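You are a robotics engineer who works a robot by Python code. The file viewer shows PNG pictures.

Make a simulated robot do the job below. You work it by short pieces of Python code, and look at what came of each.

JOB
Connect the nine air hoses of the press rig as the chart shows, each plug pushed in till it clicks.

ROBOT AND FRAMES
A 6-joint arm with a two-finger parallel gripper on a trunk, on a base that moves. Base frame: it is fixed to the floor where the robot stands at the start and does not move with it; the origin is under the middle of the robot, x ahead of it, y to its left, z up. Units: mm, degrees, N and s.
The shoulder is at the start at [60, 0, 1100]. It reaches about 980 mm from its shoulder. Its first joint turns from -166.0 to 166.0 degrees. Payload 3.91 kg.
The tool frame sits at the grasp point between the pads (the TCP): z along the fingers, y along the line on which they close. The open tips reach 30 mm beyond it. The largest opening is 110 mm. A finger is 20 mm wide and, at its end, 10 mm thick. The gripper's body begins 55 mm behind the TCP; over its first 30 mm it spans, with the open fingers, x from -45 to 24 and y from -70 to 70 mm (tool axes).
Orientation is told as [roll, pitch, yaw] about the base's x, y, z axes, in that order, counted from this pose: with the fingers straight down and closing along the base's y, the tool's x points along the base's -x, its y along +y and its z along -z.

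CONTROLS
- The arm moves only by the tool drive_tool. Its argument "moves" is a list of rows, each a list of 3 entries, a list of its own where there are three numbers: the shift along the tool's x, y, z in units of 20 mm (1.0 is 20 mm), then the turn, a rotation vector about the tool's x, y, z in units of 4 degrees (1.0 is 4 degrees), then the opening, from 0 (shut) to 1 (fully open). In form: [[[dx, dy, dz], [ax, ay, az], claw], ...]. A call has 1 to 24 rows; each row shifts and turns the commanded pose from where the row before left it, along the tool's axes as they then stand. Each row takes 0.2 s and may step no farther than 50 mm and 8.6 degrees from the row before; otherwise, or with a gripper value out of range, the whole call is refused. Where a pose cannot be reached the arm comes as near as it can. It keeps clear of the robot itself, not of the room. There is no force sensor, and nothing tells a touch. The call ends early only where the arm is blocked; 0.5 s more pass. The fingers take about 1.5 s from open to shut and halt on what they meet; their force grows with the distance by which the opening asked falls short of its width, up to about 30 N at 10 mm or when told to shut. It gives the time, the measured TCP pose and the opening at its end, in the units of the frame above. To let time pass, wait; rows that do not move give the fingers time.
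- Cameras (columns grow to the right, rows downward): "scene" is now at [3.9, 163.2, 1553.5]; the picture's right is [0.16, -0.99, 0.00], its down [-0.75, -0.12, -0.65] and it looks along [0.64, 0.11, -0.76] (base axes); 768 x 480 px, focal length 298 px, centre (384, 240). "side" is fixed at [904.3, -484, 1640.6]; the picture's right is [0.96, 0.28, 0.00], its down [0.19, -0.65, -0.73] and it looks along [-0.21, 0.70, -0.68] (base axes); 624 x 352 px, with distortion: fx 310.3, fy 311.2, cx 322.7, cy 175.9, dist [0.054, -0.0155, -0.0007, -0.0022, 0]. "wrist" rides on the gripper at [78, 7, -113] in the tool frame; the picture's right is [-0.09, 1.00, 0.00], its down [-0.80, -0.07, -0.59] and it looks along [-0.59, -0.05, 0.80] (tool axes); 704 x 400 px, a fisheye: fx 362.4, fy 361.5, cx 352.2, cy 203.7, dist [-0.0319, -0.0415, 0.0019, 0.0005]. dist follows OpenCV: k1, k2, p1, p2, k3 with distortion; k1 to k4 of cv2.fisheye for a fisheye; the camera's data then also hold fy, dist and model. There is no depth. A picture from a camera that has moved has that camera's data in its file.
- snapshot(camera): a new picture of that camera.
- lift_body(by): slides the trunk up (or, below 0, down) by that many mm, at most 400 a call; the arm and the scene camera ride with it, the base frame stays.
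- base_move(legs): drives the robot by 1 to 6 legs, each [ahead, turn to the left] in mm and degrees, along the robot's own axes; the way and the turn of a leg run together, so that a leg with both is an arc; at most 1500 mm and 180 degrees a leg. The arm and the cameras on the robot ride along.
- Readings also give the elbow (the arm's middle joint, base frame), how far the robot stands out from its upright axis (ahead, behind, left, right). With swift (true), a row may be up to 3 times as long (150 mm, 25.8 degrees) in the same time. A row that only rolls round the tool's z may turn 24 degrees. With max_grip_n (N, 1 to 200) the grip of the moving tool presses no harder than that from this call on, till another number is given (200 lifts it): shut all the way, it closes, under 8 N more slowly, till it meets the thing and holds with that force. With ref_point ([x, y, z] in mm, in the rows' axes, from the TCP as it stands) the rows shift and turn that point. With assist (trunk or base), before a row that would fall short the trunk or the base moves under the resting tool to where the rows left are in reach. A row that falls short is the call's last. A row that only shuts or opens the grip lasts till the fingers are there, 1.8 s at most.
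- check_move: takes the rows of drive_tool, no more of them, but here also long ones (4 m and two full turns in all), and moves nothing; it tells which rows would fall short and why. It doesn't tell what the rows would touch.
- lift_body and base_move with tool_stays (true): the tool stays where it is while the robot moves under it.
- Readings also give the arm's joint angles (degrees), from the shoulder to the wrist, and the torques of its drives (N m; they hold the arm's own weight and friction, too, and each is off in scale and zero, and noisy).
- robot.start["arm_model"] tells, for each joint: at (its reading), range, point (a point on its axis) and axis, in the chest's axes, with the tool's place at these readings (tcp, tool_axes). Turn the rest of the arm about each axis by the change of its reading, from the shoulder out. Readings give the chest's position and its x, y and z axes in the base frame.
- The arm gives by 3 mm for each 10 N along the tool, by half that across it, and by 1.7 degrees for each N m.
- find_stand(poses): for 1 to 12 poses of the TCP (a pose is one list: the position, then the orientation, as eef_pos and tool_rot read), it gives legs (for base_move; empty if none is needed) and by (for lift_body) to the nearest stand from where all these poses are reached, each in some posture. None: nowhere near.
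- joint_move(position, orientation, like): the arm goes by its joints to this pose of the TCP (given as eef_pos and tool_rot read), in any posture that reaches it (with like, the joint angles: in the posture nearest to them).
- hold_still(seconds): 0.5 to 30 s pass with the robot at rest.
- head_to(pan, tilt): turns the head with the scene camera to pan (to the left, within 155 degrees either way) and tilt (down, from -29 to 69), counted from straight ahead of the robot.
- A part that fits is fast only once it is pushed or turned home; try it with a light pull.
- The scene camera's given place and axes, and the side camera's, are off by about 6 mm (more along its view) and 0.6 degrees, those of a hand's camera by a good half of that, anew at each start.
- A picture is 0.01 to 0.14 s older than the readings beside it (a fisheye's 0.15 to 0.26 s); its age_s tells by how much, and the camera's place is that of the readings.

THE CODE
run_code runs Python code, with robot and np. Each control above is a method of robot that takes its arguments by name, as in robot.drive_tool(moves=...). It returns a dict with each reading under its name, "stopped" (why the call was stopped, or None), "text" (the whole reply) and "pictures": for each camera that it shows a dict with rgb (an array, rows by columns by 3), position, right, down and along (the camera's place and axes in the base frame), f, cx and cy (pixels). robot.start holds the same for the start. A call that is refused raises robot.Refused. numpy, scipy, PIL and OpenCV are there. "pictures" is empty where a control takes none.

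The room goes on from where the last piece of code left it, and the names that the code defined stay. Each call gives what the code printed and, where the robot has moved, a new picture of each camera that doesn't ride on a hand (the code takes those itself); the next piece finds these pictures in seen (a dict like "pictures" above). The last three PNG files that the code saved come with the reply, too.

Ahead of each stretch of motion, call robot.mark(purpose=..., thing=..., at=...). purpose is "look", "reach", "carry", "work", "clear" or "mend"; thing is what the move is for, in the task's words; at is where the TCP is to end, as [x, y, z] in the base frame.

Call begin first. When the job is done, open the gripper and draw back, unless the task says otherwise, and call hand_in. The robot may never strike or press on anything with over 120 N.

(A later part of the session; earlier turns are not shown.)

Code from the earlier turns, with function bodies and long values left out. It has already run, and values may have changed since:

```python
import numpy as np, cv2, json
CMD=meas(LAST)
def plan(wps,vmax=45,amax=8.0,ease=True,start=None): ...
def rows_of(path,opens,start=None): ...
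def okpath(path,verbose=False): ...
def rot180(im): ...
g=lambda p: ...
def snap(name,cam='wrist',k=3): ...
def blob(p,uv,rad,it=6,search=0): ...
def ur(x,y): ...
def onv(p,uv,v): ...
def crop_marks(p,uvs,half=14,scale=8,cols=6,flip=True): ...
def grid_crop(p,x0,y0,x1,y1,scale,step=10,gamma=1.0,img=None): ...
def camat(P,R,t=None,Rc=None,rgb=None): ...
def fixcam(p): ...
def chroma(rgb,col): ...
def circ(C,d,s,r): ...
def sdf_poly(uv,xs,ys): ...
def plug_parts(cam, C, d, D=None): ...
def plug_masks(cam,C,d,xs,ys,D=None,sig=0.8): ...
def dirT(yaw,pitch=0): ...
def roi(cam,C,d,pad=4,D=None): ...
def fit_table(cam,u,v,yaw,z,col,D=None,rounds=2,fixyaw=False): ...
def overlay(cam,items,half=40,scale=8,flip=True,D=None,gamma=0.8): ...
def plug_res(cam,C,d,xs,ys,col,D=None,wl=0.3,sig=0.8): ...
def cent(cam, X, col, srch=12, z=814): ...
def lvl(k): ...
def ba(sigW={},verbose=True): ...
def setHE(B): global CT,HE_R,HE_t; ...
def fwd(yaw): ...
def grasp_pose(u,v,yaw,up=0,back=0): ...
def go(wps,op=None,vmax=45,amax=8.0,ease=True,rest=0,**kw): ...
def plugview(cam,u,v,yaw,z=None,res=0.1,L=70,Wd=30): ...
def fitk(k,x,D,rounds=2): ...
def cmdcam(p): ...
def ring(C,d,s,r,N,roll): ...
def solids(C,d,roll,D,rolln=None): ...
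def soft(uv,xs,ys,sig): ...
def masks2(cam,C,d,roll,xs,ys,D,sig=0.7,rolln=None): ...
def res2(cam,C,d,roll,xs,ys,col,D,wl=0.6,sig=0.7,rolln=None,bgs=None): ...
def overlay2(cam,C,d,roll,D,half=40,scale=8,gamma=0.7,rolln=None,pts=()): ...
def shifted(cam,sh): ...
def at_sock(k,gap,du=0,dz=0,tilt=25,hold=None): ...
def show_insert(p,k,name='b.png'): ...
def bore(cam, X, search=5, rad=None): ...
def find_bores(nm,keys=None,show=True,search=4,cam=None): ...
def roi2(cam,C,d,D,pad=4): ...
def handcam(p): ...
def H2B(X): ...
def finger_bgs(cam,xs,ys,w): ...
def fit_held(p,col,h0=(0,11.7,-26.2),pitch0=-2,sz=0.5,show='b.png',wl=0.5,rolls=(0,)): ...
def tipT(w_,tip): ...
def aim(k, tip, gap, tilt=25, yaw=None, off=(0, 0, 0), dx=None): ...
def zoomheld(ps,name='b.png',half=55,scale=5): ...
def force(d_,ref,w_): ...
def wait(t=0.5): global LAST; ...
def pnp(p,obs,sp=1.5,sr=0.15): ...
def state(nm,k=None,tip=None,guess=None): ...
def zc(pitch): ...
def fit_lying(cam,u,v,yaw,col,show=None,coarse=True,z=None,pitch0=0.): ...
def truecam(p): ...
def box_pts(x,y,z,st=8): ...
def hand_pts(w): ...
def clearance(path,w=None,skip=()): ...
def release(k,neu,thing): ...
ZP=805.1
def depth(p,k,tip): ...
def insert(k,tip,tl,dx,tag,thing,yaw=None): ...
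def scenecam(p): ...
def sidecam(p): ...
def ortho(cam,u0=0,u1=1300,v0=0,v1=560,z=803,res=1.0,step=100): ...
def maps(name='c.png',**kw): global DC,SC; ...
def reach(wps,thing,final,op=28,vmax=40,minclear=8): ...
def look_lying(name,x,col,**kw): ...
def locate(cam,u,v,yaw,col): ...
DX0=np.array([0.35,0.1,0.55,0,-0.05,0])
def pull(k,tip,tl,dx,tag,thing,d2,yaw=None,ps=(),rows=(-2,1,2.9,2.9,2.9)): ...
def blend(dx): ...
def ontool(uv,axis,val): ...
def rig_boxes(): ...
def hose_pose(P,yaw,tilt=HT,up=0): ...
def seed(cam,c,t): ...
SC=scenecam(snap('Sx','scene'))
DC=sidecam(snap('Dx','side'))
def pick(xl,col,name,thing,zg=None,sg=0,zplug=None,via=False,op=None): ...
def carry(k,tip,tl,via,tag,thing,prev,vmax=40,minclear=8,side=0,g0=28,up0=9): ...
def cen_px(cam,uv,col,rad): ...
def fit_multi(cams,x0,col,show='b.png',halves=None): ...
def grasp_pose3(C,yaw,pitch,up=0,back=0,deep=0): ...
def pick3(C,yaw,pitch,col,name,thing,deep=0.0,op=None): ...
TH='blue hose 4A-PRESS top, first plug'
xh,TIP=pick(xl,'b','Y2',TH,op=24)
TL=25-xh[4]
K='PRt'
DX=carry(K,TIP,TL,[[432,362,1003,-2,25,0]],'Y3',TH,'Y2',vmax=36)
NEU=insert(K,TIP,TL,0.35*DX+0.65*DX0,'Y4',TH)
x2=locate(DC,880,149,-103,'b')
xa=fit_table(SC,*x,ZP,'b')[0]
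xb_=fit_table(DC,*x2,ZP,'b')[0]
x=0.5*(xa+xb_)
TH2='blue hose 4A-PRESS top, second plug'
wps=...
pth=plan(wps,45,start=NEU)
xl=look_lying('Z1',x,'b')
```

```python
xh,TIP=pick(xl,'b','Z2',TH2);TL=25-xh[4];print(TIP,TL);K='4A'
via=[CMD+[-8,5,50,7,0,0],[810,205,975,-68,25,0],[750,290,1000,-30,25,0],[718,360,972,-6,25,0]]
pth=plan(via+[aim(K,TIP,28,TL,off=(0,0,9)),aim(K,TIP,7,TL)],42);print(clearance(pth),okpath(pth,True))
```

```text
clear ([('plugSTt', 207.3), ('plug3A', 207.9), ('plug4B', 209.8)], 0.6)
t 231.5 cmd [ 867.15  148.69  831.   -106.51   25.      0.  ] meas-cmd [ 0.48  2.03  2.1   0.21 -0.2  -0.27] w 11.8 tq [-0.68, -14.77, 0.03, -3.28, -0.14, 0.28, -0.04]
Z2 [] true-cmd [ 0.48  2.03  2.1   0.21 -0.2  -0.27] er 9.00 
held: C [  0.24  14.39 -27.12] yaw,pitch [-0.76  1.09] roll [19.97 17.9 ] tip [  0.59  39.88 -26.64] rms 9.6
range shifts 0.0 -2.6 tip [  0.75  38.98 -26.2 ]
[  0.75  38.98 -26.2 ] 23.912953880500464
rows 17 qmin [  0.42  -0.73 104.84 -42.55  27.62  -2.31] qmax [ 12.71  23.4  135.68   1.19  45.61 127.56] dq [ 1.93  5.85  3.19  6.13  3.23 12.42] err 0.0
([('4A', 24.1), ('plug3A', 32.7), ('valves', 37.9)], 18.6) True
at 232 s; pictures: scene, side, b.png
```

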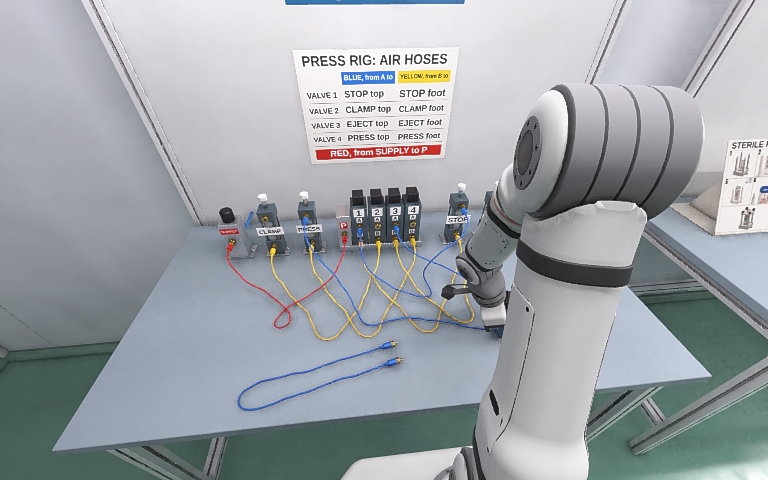

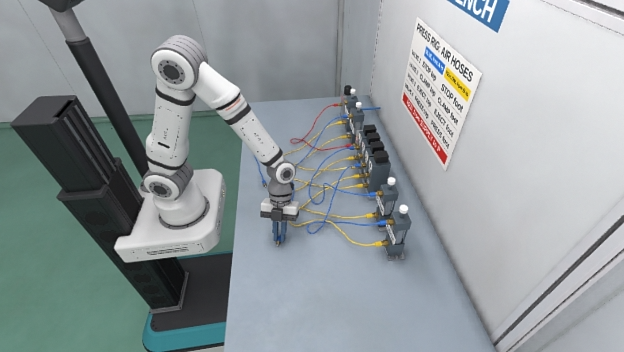

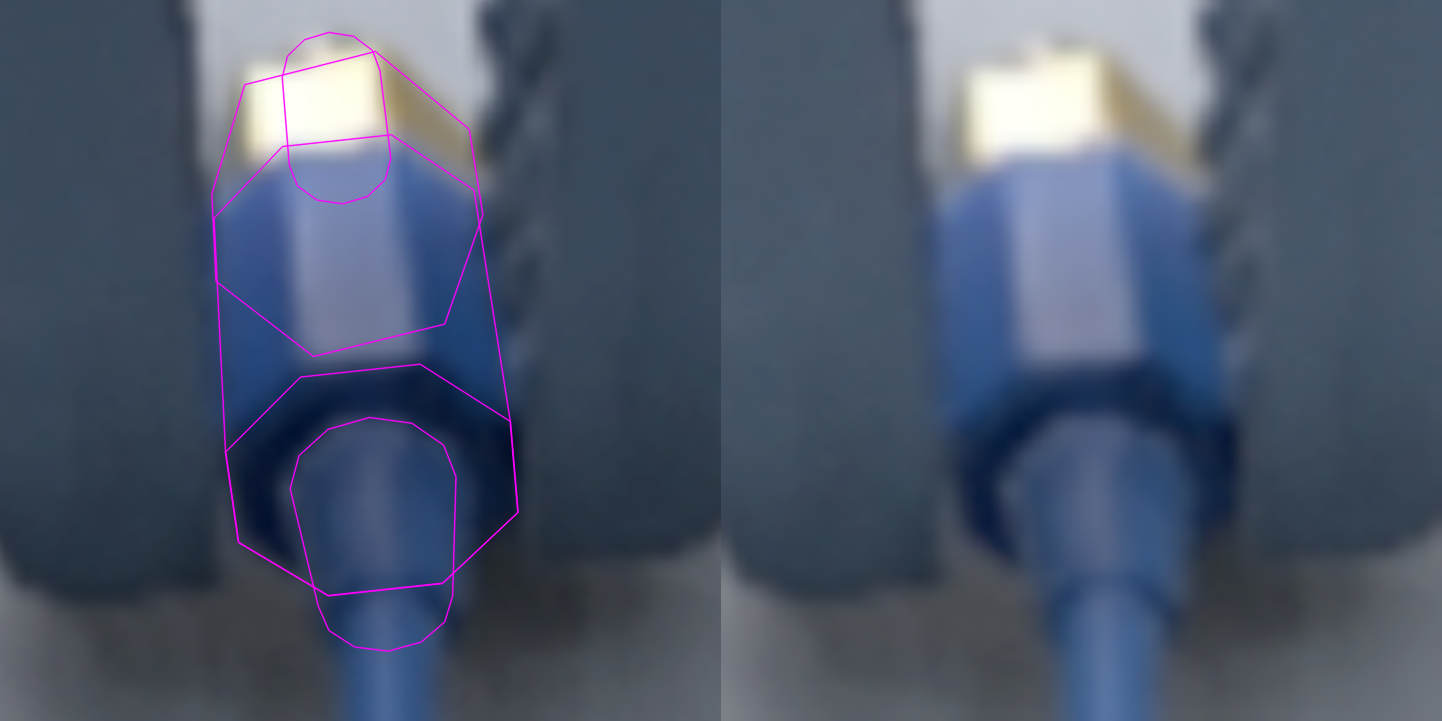

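```python
TIP=np.array([0.75,39.4,-26.8]);TL=24.6
DX=carry(K,TIP,TL,via,'Z3',TH2,'Z2',vmax=42)
maps('b.png')
```

```text
clear ([('4A', 24.7), ('plug3A', 32.4), ('valves', 38.5)], 57.4) seated ([('4A', 8.2), ('valves', 22.0), ('plug3A', 29.7)], 95.0) rows 17
t 235.6 cmd [712.18 415.88 924.88   0.3   24.65   0.  ] meas-cmd [ 0.4   2.33  1.32 -0.01 -0.05 -0.09] w 11.8 tq [-0.99, -20.54, 0.15, -5.91, -0.03, -0.41, 0.05]
Z3 ['2A'] true-cmd [-0.34  1.75  1.09  0.02 -0.06 -0.09] er 0.01 socket-tip [ 0.63  5.35 -0.53]
bore seen-expected [0.85 1.58]
at 236 s; pictures: scene, side, a.png, c.png, b.png
```

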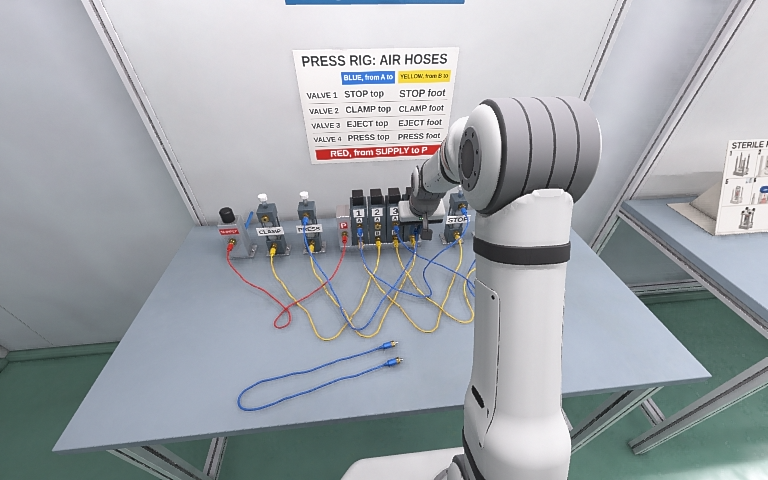

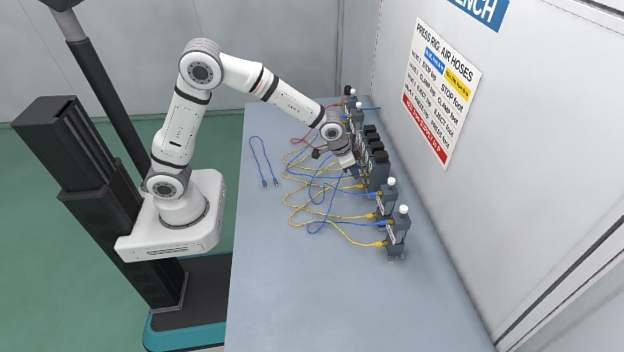

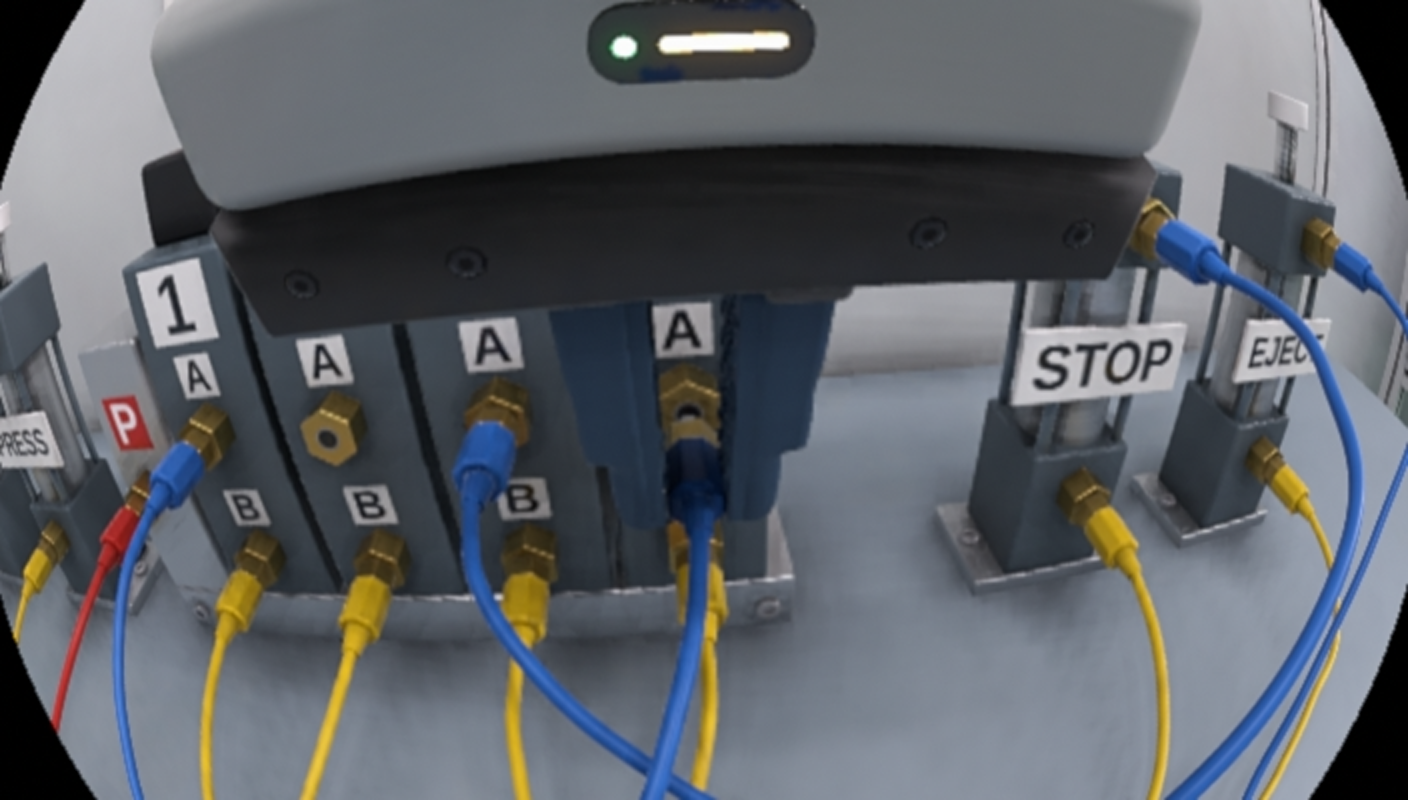

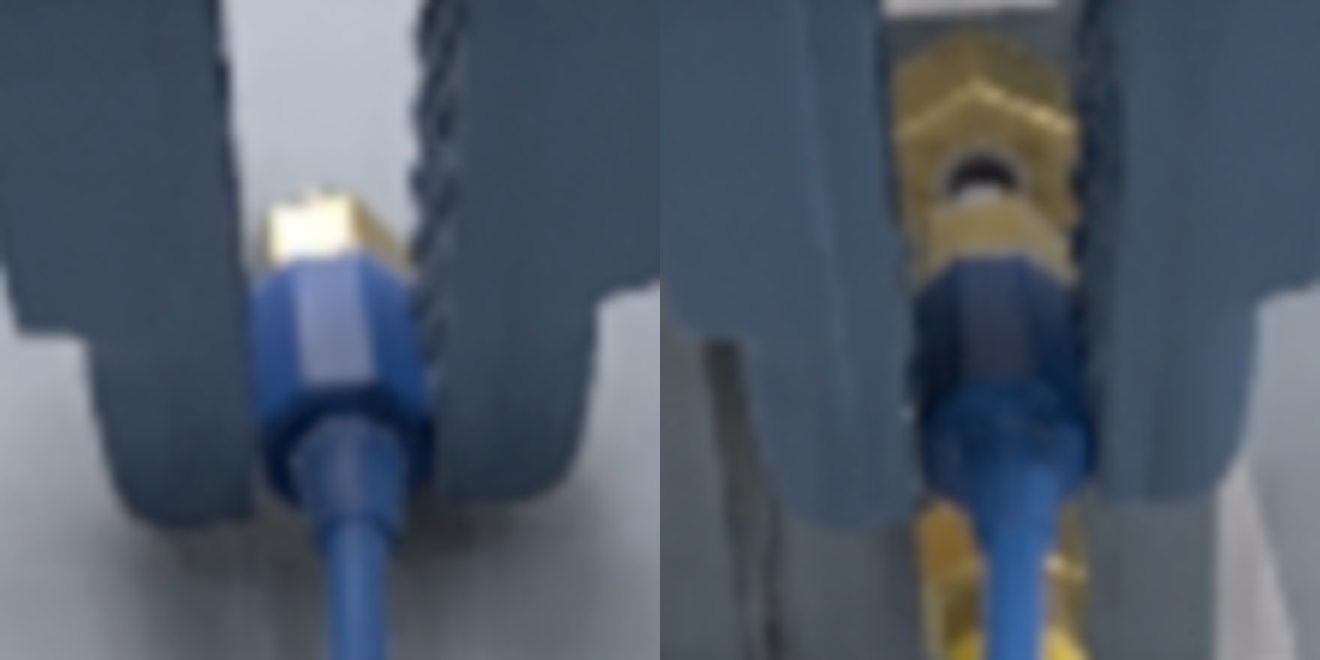

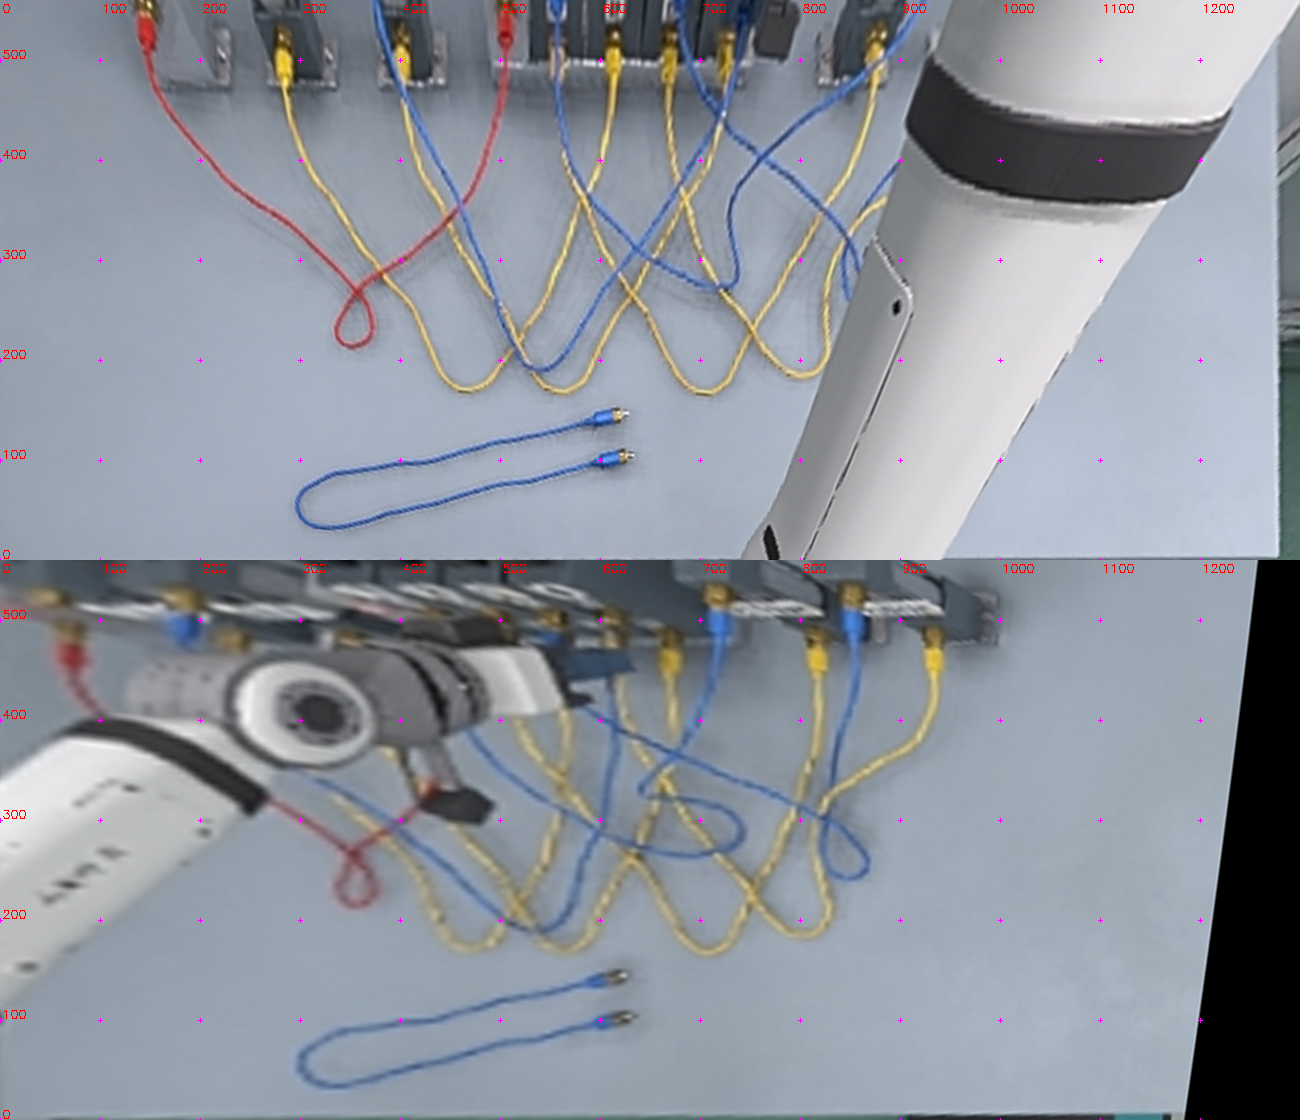

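```python
NEU=insert(K,TIP,TL,blend(DX),'Z4',TH2);print(NEU)
```

```text
Z4a ['2A'] true-cmd [-0.04 -2.86 -0.38 -0.09 -0.46  0.32] er 0.01 socket-tip [ 0.38 -4.48  1.33]
t 237.8 cmd [712.2  439.91 924.76   0.3   24.65   0.02] meas-cmd [ 0.6  -6.12 -0.16 -0.15 -0.95  0.25] w 11.8 tq [-1.42, -23.64, 0.09, -10.95, 0.13, -3.14, -0.02]
Z4b ['2A'] true-cmd [ 0.08 -6.1   0.4  -0.14 -0.95  0.28] er 0.00 socket-tip [  0.25 -10.41   0.88]
t 238.9 cmd [711.85 430.38 923.99   0.3   24.65   0.  ] meas-cmd [ 1.05  3.14  0.91 -0.23  0.25  0.09] w 11.8 tq [-2.46, -21.03, 0.01, -4.04, 0.21, 0.34, -0.07]
Z4c ['2A'] true-cmd [ 0.6   2.73  0.74 -0.21  0.24  0.09] er 0.00 socket-tip [ -0.06 -10.28   0.5 ]
depth home 10.41, under pull 10.28
[711.84 433.28 923.99   0.3   24.65   0.  ]
at 239 s; pictures: scene, side, b.png
```

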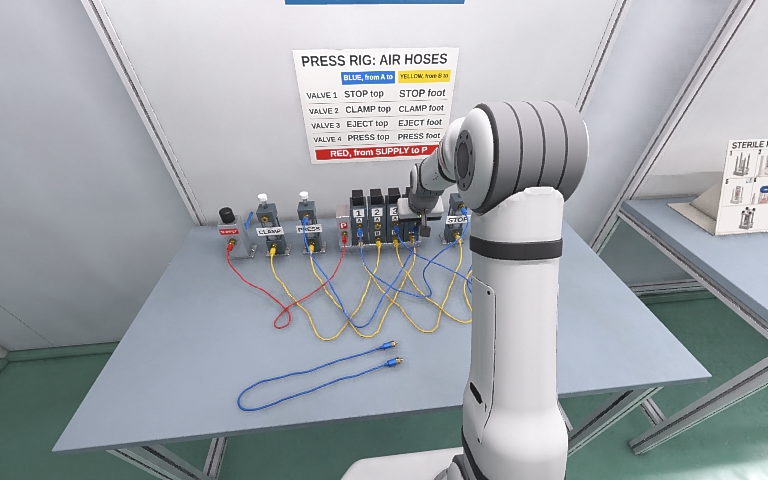

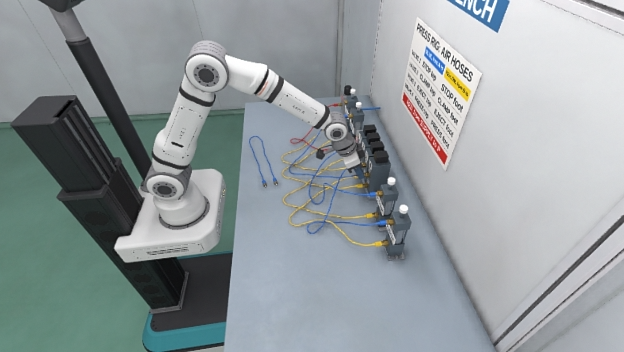

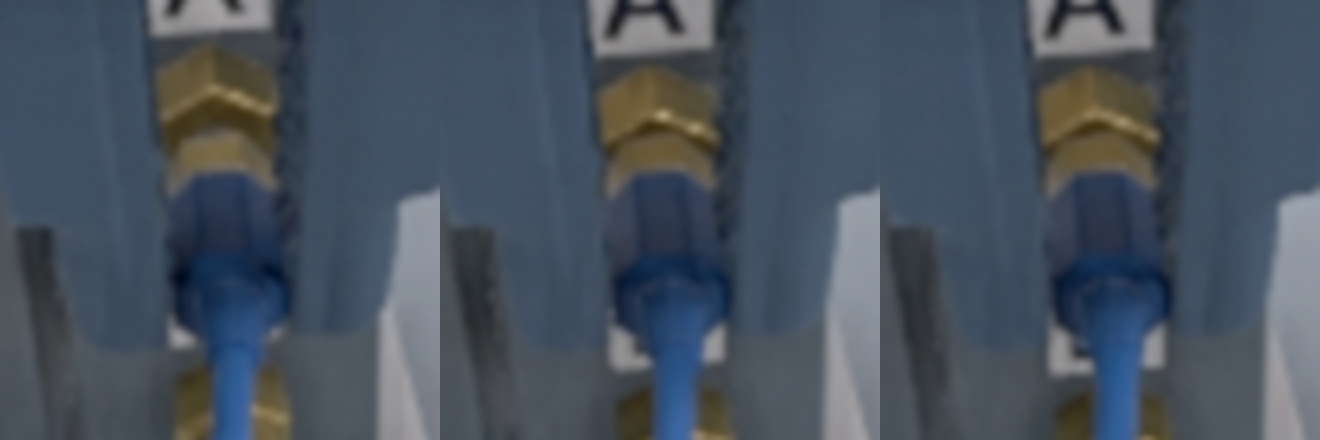

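```python
maps(u0=250,u1=750,v0=0,v1=260,res=0.5)
x=locate(SC,602,142,-78,'b');x2=locate(DC,602,140,-78,'b')
xa=fit_table(SC,*x,ZP,'b')[0];xb_=fit_table(DC,*x2,ZP,'b')[0];print(xa,xb_)
x=0.5*(xa+xb_);TH='blue hose 2A-CLAMP top, first plug'
wps=[NEU+[0,-18,30,0,0,0],[685,340,990,-20,25,0],[618,210,945,-56,25,0],grasp_pose(*x,up=28,back=8)]
pth=plan(wps,45,start=NEU);print(clearance(pth[1:],28),okpath(pth,True),okpath(pth+[grasp_pose(*x)],True))
print(robot.check_move(moves=rows_of(pth+[grasp_pose(*x)],[28]*(len(pth)+1)))['text'][:300])
```

```text
located [600.04 139.83 -78.  ]
located [596.48 138.04 -78.  ]
[602.38 141.21 -77.09] [603.09 140.14 -76.84]
rows 13 qmin [-34.92   4.91 102.71 -34.    29.61  -2.15] qmax [  1.11  23.01 135.02   1.08  49.43 137.93] dq [ 4.21  5.8   3.83  7.87  2.98 15.97] err 0.0
rows 14 qmin [-34.92   4.91 102.71 -36.32  29.61  -2.15] qmax [  1.11  23.01 136.42   1.08  49.43 141.38] dq [ 4.21  5.8   3.83  7.87  4.53 15.97] err 0.0
([('plug3A', 45.6), ('valves', 58.9), ('4A', 60.9)], 28.6) True True
every row is in reach
at 239 s; pictures: scene, side, c.png
```

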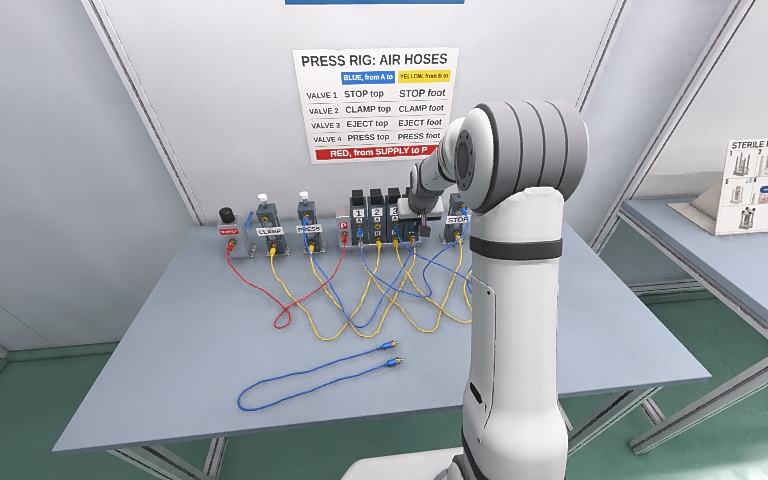

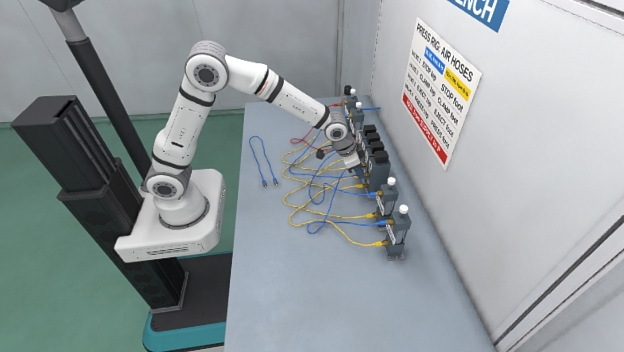

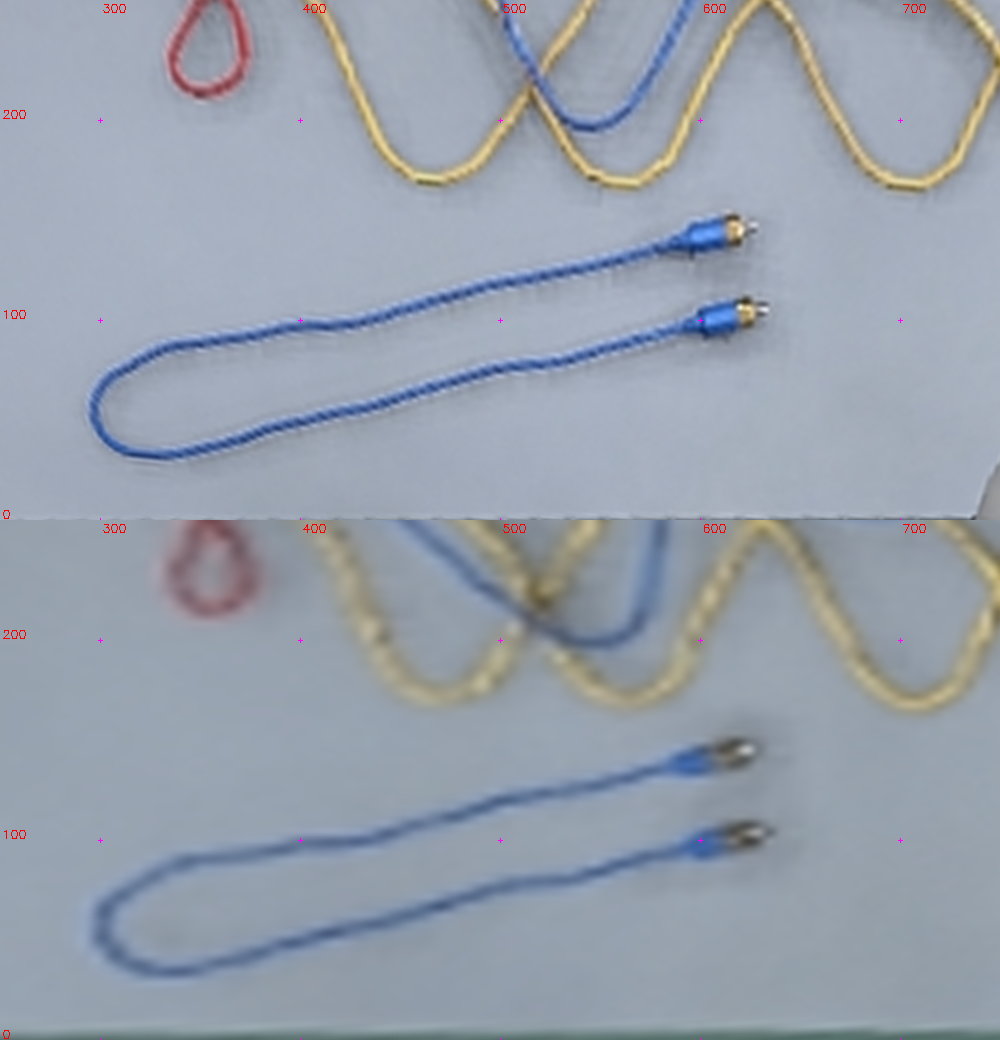

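```python
x=x+[0,-2,0];wps[-1]=grasp_pose(*x,up=28,back=8)
release(K,NEU,TH2)
reach(wps,TH,grasp_pose(*x),vmax=45)
xl=look_lying('AA1',x,'b')
```

```text
clear ([('plug4A', 43.5), ('plug3A', 45.7), ('valves', 59.0)], 28.6) rows 13
t 242.7 cmd [583.64 134.25 859.   -76.97  25.     0.  ] meas-cmd [ 1.65 -1.23 -0.2   0.18  0.    0.18] w 28.0 tq [-0.31, -14.19, 0.15, -3.34, -0.07, 0.22, -0.06]
AA1 ['2A'] true-cmd [-0.   -0.68  0.02  0.38  0.03  0.2 ] er 0.03 
lying [602.41 139.06 -77.73   0.23  -1.07  -3.17] rms 10.9
at 243 s; pictures: scene, side, b.png, a.png
```

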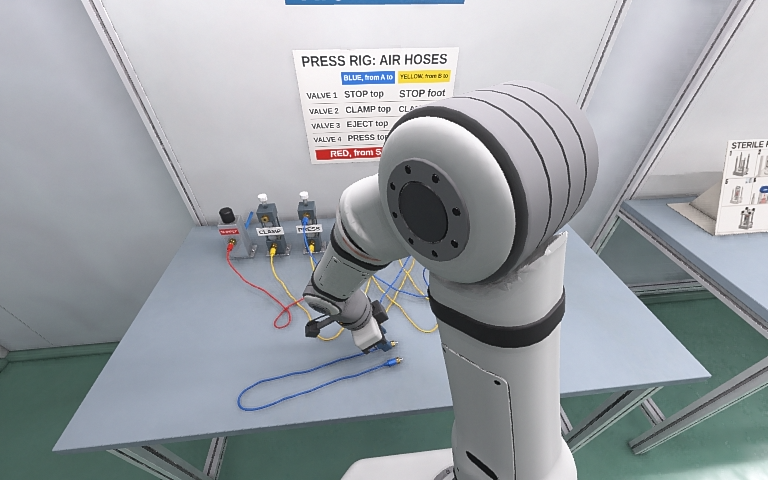

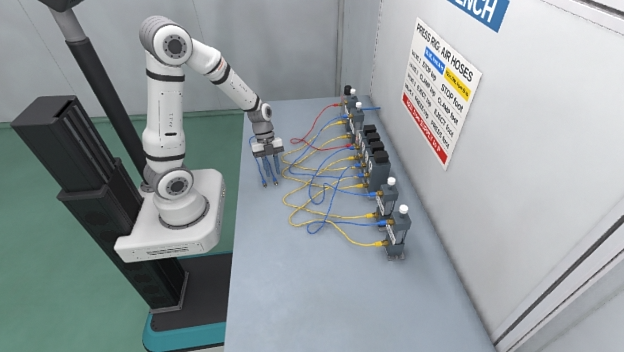

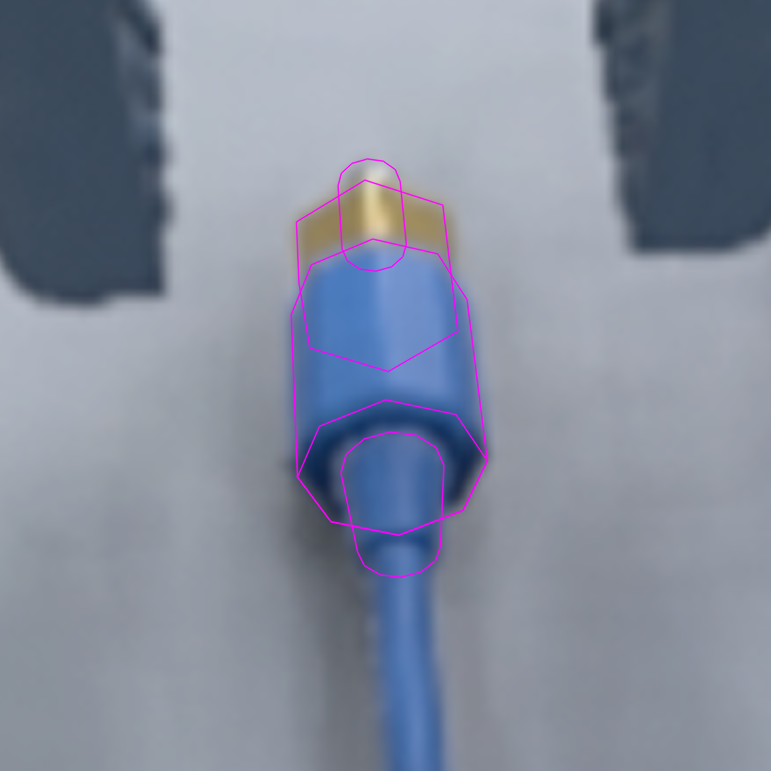

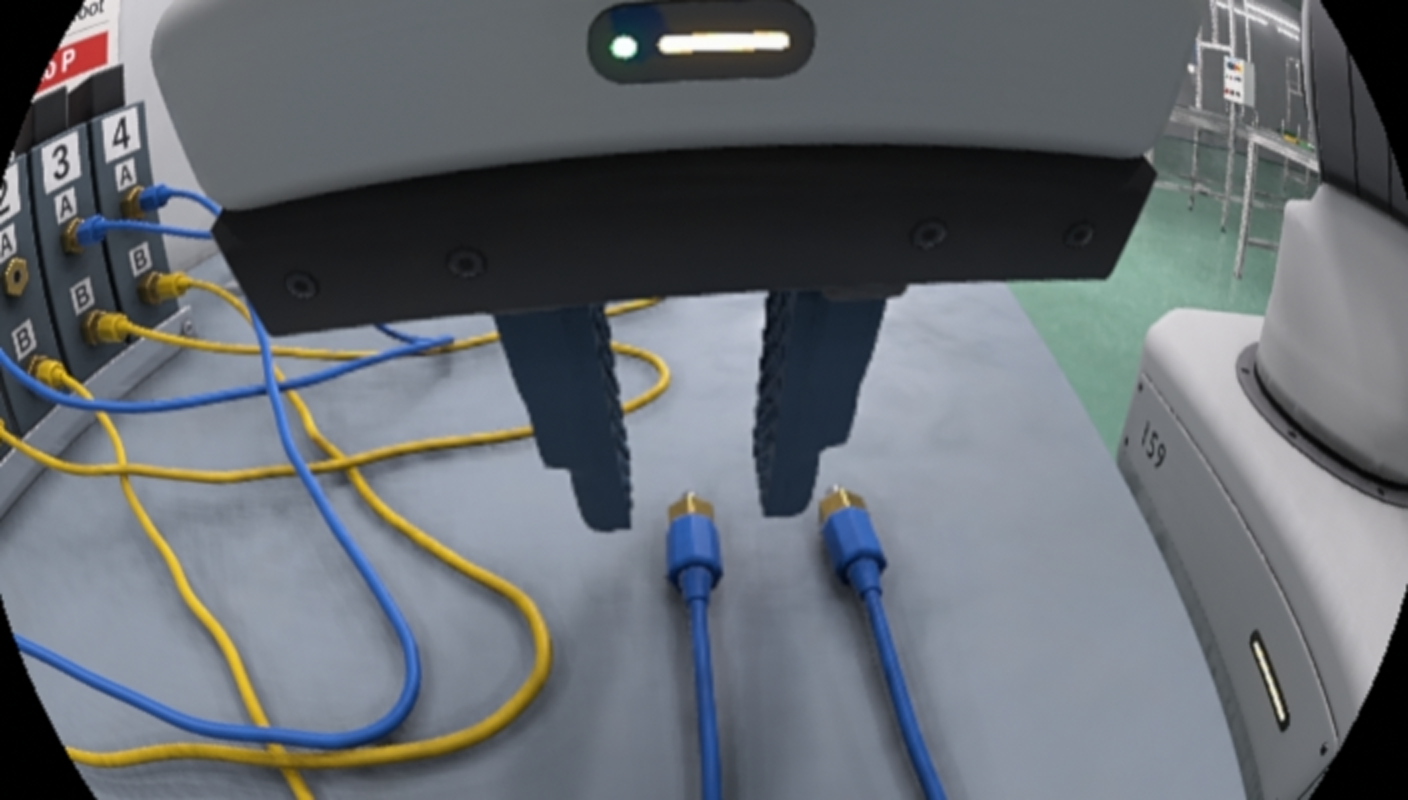

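```python
xh,TIP=pick(xl,'b','AA2',TH);TL=25-xh[4];print(TIP,TL);K='CLt'
via=[CMD+[-10,4,50,5,0,0],[490,195,965,-48,25,0],[375,290,1005,-19,25,0],[315,362,997,-4,25,0]]
pth=plan(via+[aim(K,TIP,28,TL,off=(0,0,9)),aim(K,TIP,7,TL)],42);print(clearance(pth),okpath(pth,True))
```

```text
clear ([('plug1A', 238.7), ('plug1B', 241.7), ('plug2B', 242.8)], 0.6)
t 244.8 cmd [590.72 136.49 831.   -77.73  25.     0.  ] meas-cmd [ 1.57  1.6   1.1  -0.15  0.    0.  ] w 12.5 tq [-0.68, -14.91, 0.07, -2.98, -0.12, 0.3, -0.03]
AA2 [] true-cmd [ 1.57  1.6   1.1  -0.15  0.    0.  ] er 9.00 
held: C [  0.19  13.68 -26.71] yaw,pitch [ 0.02 -0.2 ] roll [-2.83 -6.66] tip [  0.18  39.18 -26.8 ] rms 8.7
range shifts 0.0 -2.8 tip [  0.75  38.22 -26.32]
[  0.75  38.22 -26.32] 25.202177895024846
rows 14 qmin [-43.04   7.85  70.6  -34.56  44.26  47.93] qmax [-34.11  39.07 135.89 -19.62  55.93 138.7 ] dq [2.16 5.12 7.08 2.48 4.86 8.65] err 0.0
([('CLt', 23.5), ('CL', 37.6), ('CLlab', 53.8)], 18.8) True
at 245 s; pictures: scene, side, b.png
```

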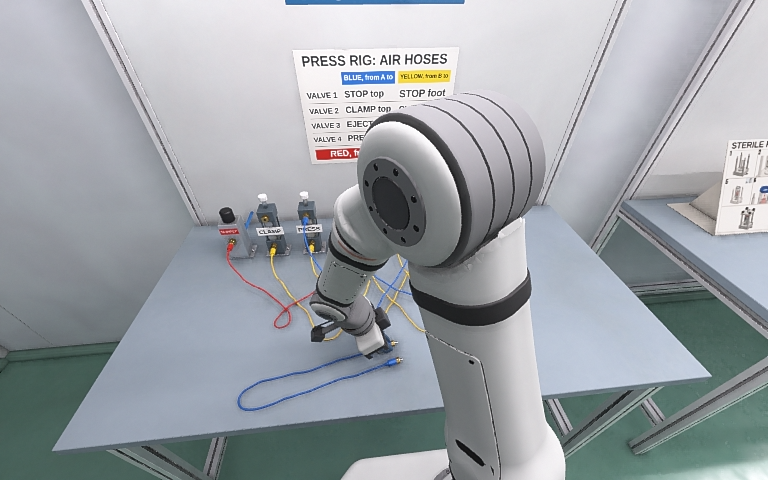

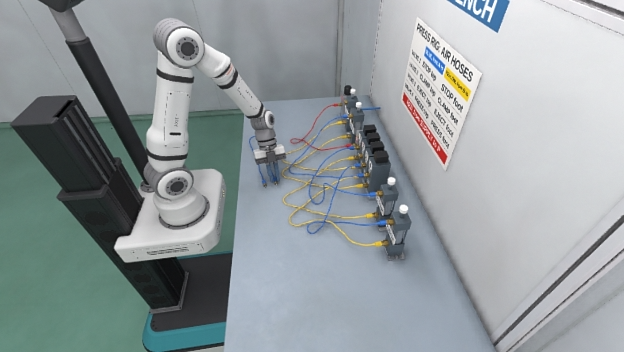

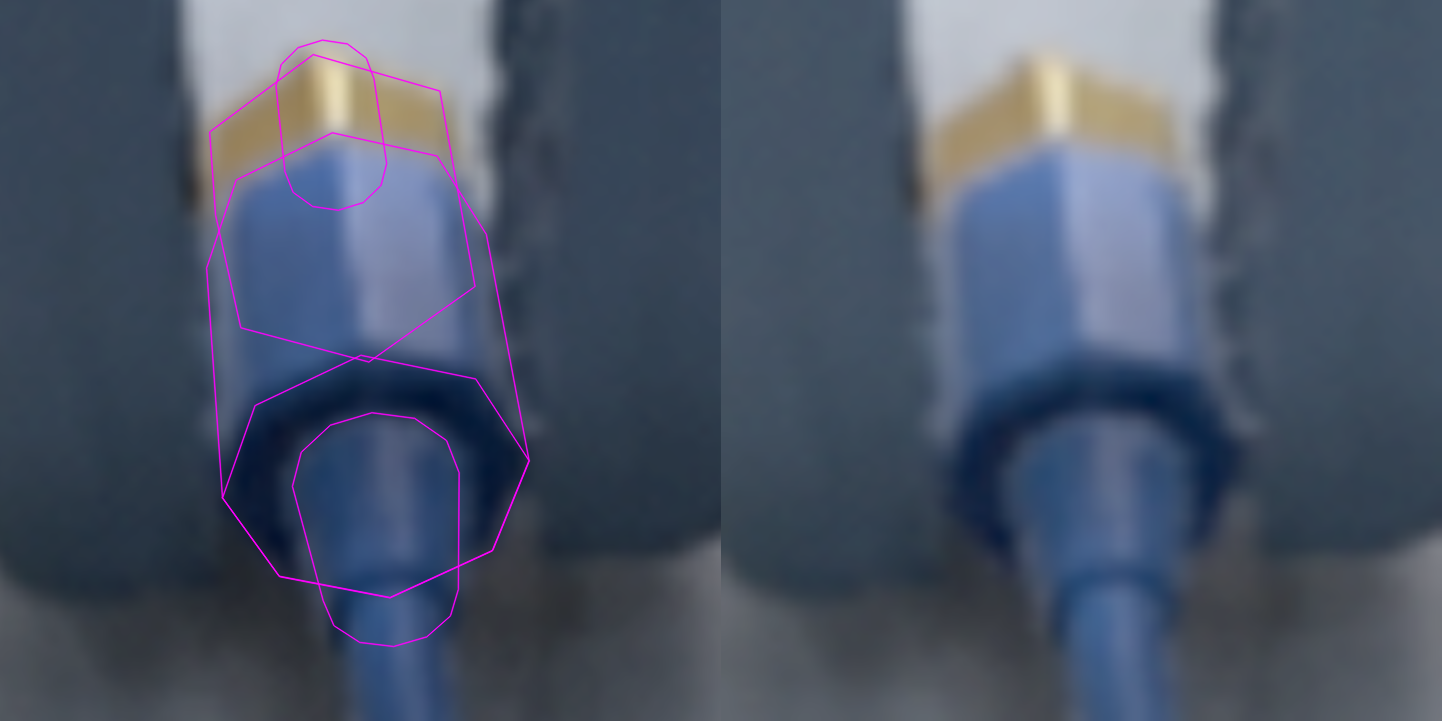

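```python
TIP=np.array([0.75,38.5,-26.5])
DX=carry(K,TIP,TL,via,'AA3',TH,'AA2',vmax=42)
maps('b.png')
```

```text
clear ([('CLt', 23.8), ('CL', 38.0), ('CLlab', 53.8)], 57.6) seated ([('CLt', 7.3), ('CL', 21.5), ('CLlab', 44.6)], 143.1) rows 14
t 248.1 cmd [301.67 414.51 972.96   0.3   25.25   0.  ] meas-cmd [ 0.98 -2.11  1.34 -0.07  0.15  0.  ] w 12.5 tq [-0.69, -28.25, -0.01, -6.18, -0.25, -0.39, 0.04]
AA3 ['2A'] true-cmd [ 1.09 -2.33  1.32 -0.1   0.14 -0.  ] er 0.00 socket-tip [-0.84  9.34 -0.89]
bore seen-expected [-0.42  0.98]
at 248 s; pictures: scene, side, a.png, c.png, b.png
```

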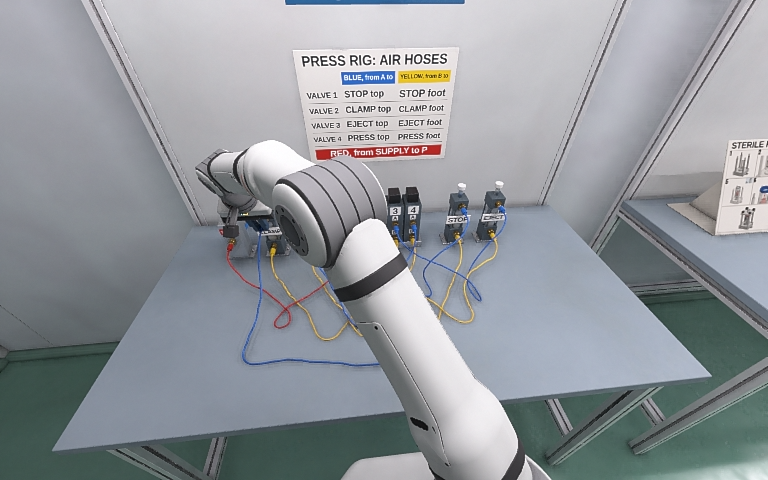

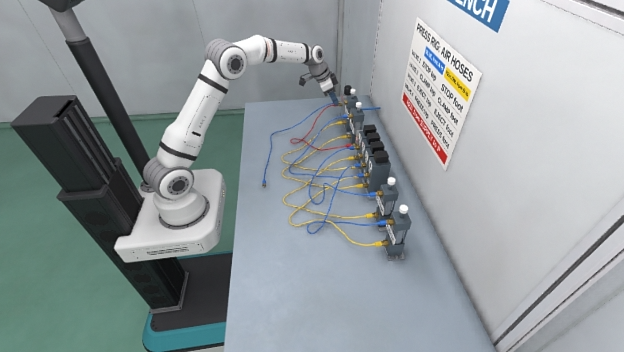

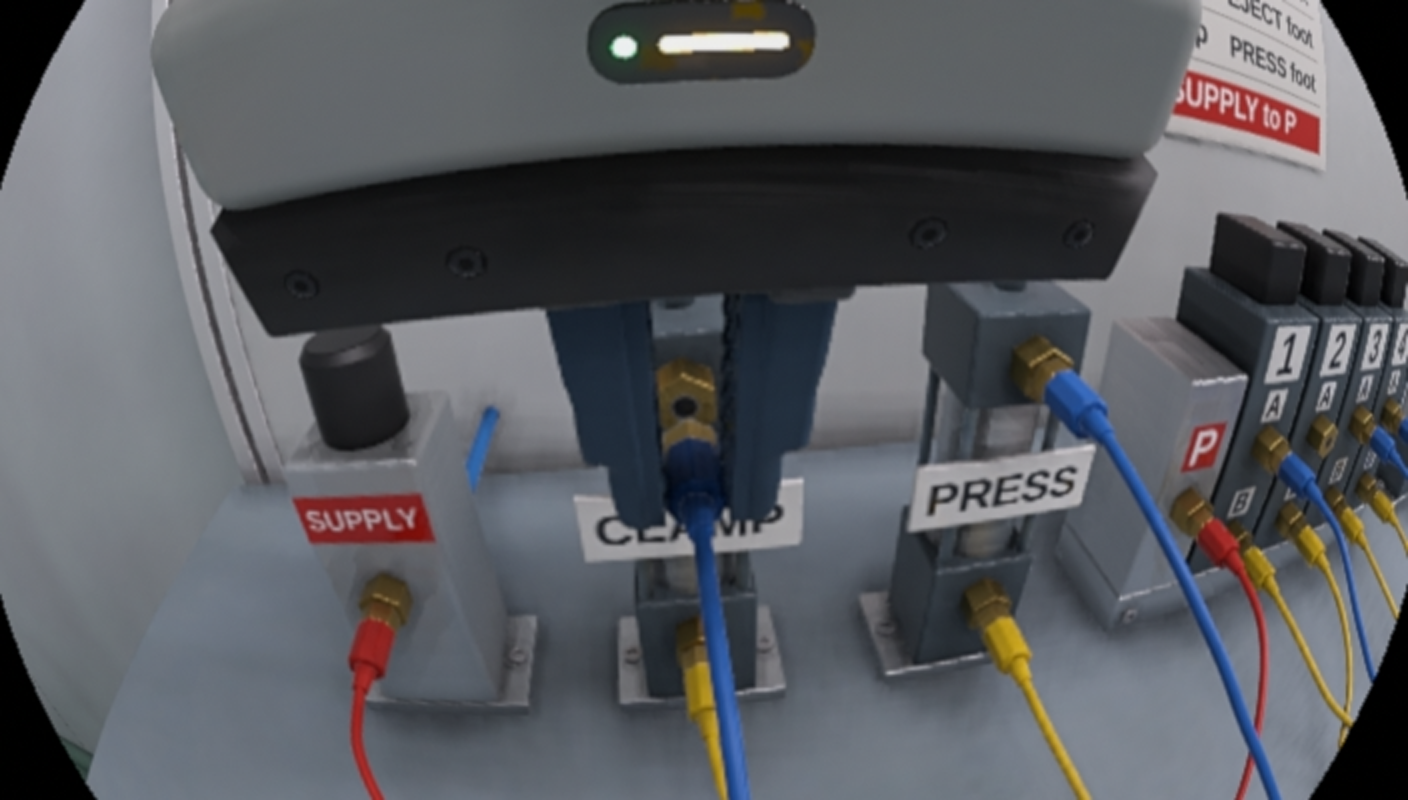

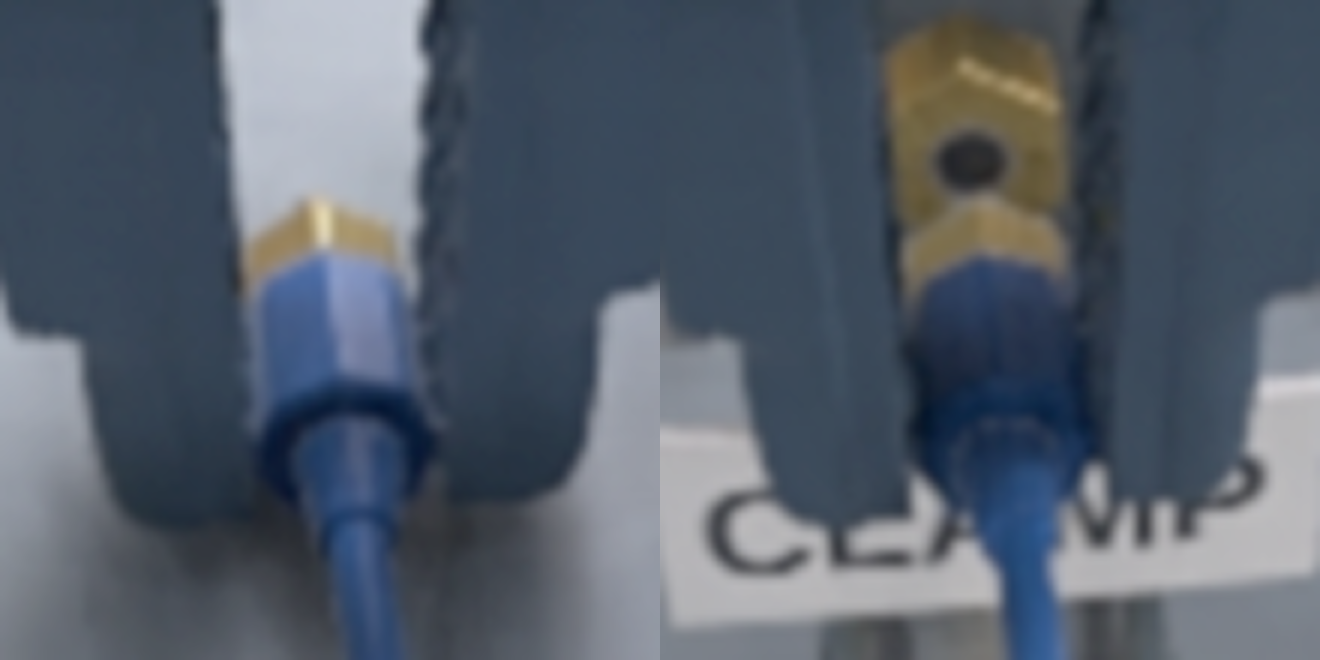

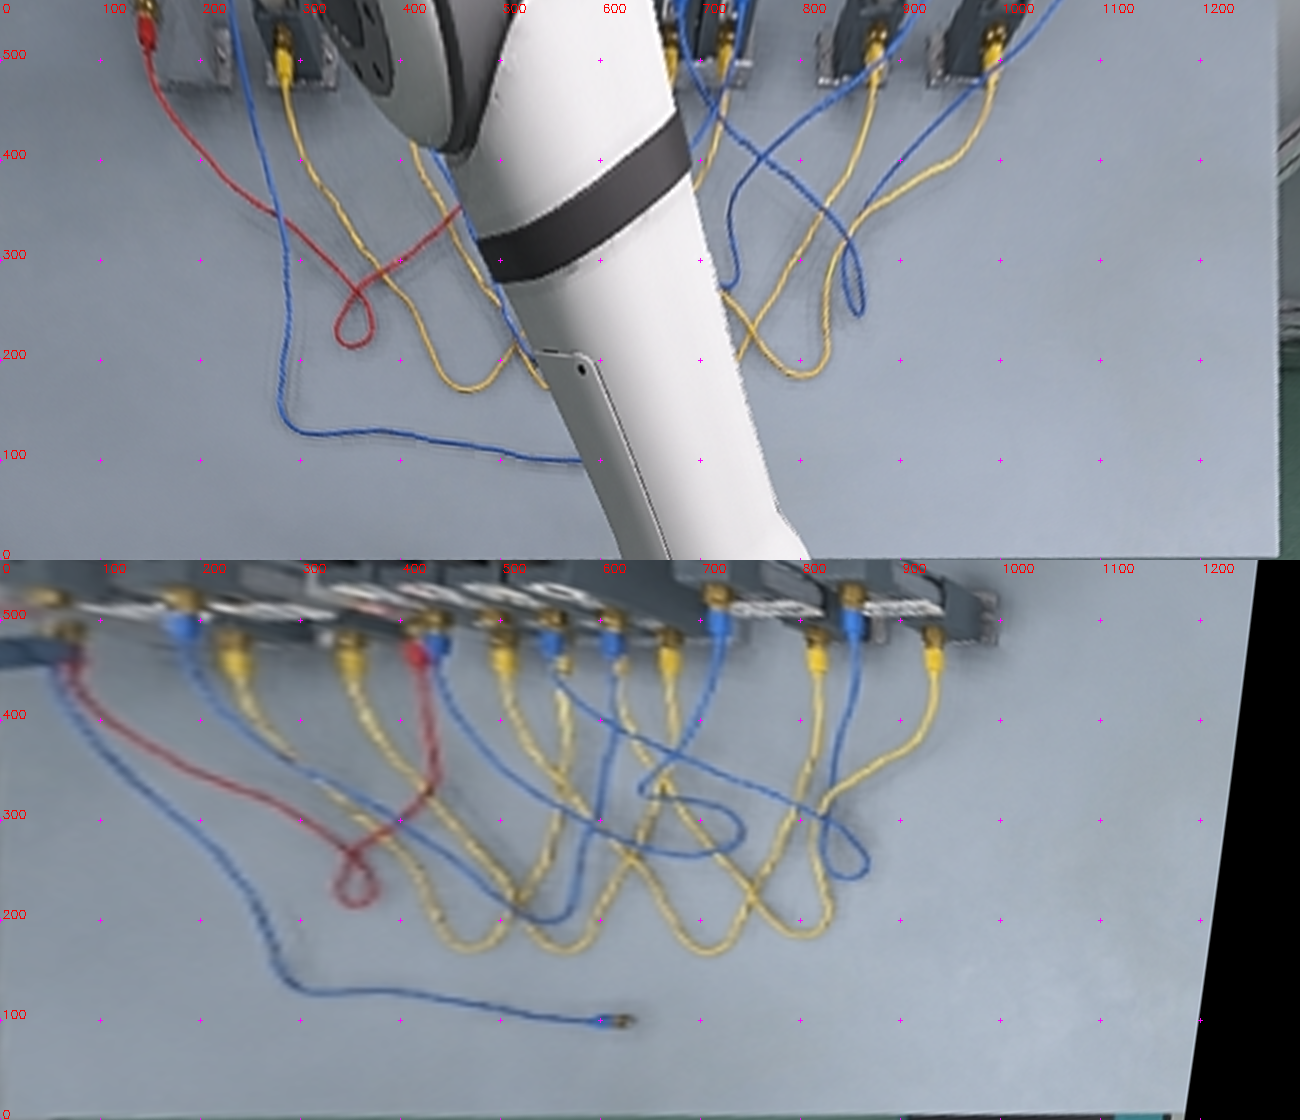

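```python
NEU=insert(K,TIP,TL,blend(DX),'AA4',TH);print(NEU)
```

```text
AA4a ['2A'] true-cmd [ 2.37 -4.67  1.78 -0.17 -0.25  0.04] er 0.02 socket-tip [-1.89 -3.65 -0.9 ]
t 250.3 cmd [301.38 439.45 972.8    0.32  25.21   0.  ] meas-cmd [ 0.96 -8.04  3.   -0.08 -0.81 -0.18] w 12.5 tq [5.99, -29.78, 0.17, -11.13, -1.78, -3.22, -0.08]
AA4b ['2A'] true-cmd [ 1.22 -8.96  2.68 -0.19 -0.84 -0.15] er 0.01 socket-tip [-0.8  -8.48 -1.41]
t 251.4 cmd [302.4  427.1  974.37   0.3   25.25   0.  ] meas-cmd [-0.36  3.9  -1.97  0.11  0.35  0.18] w 12.5 tq [-2.27, -30.22, 0.08, -5.39, 0.18, 0.99, 0.11]
AA4c ['2A'] true-cmd [ 0.43  3.31 -0.83  0.04  0.34  0.02] er 0.02 socket-tip [-0.81 -8.97 -0.3 ]
depth home 8.48, under pull 8.97
[302.38 430.   974.37   0.3   25.25   0.  ]
at 251 s; pictures: scene, side, b.png
```

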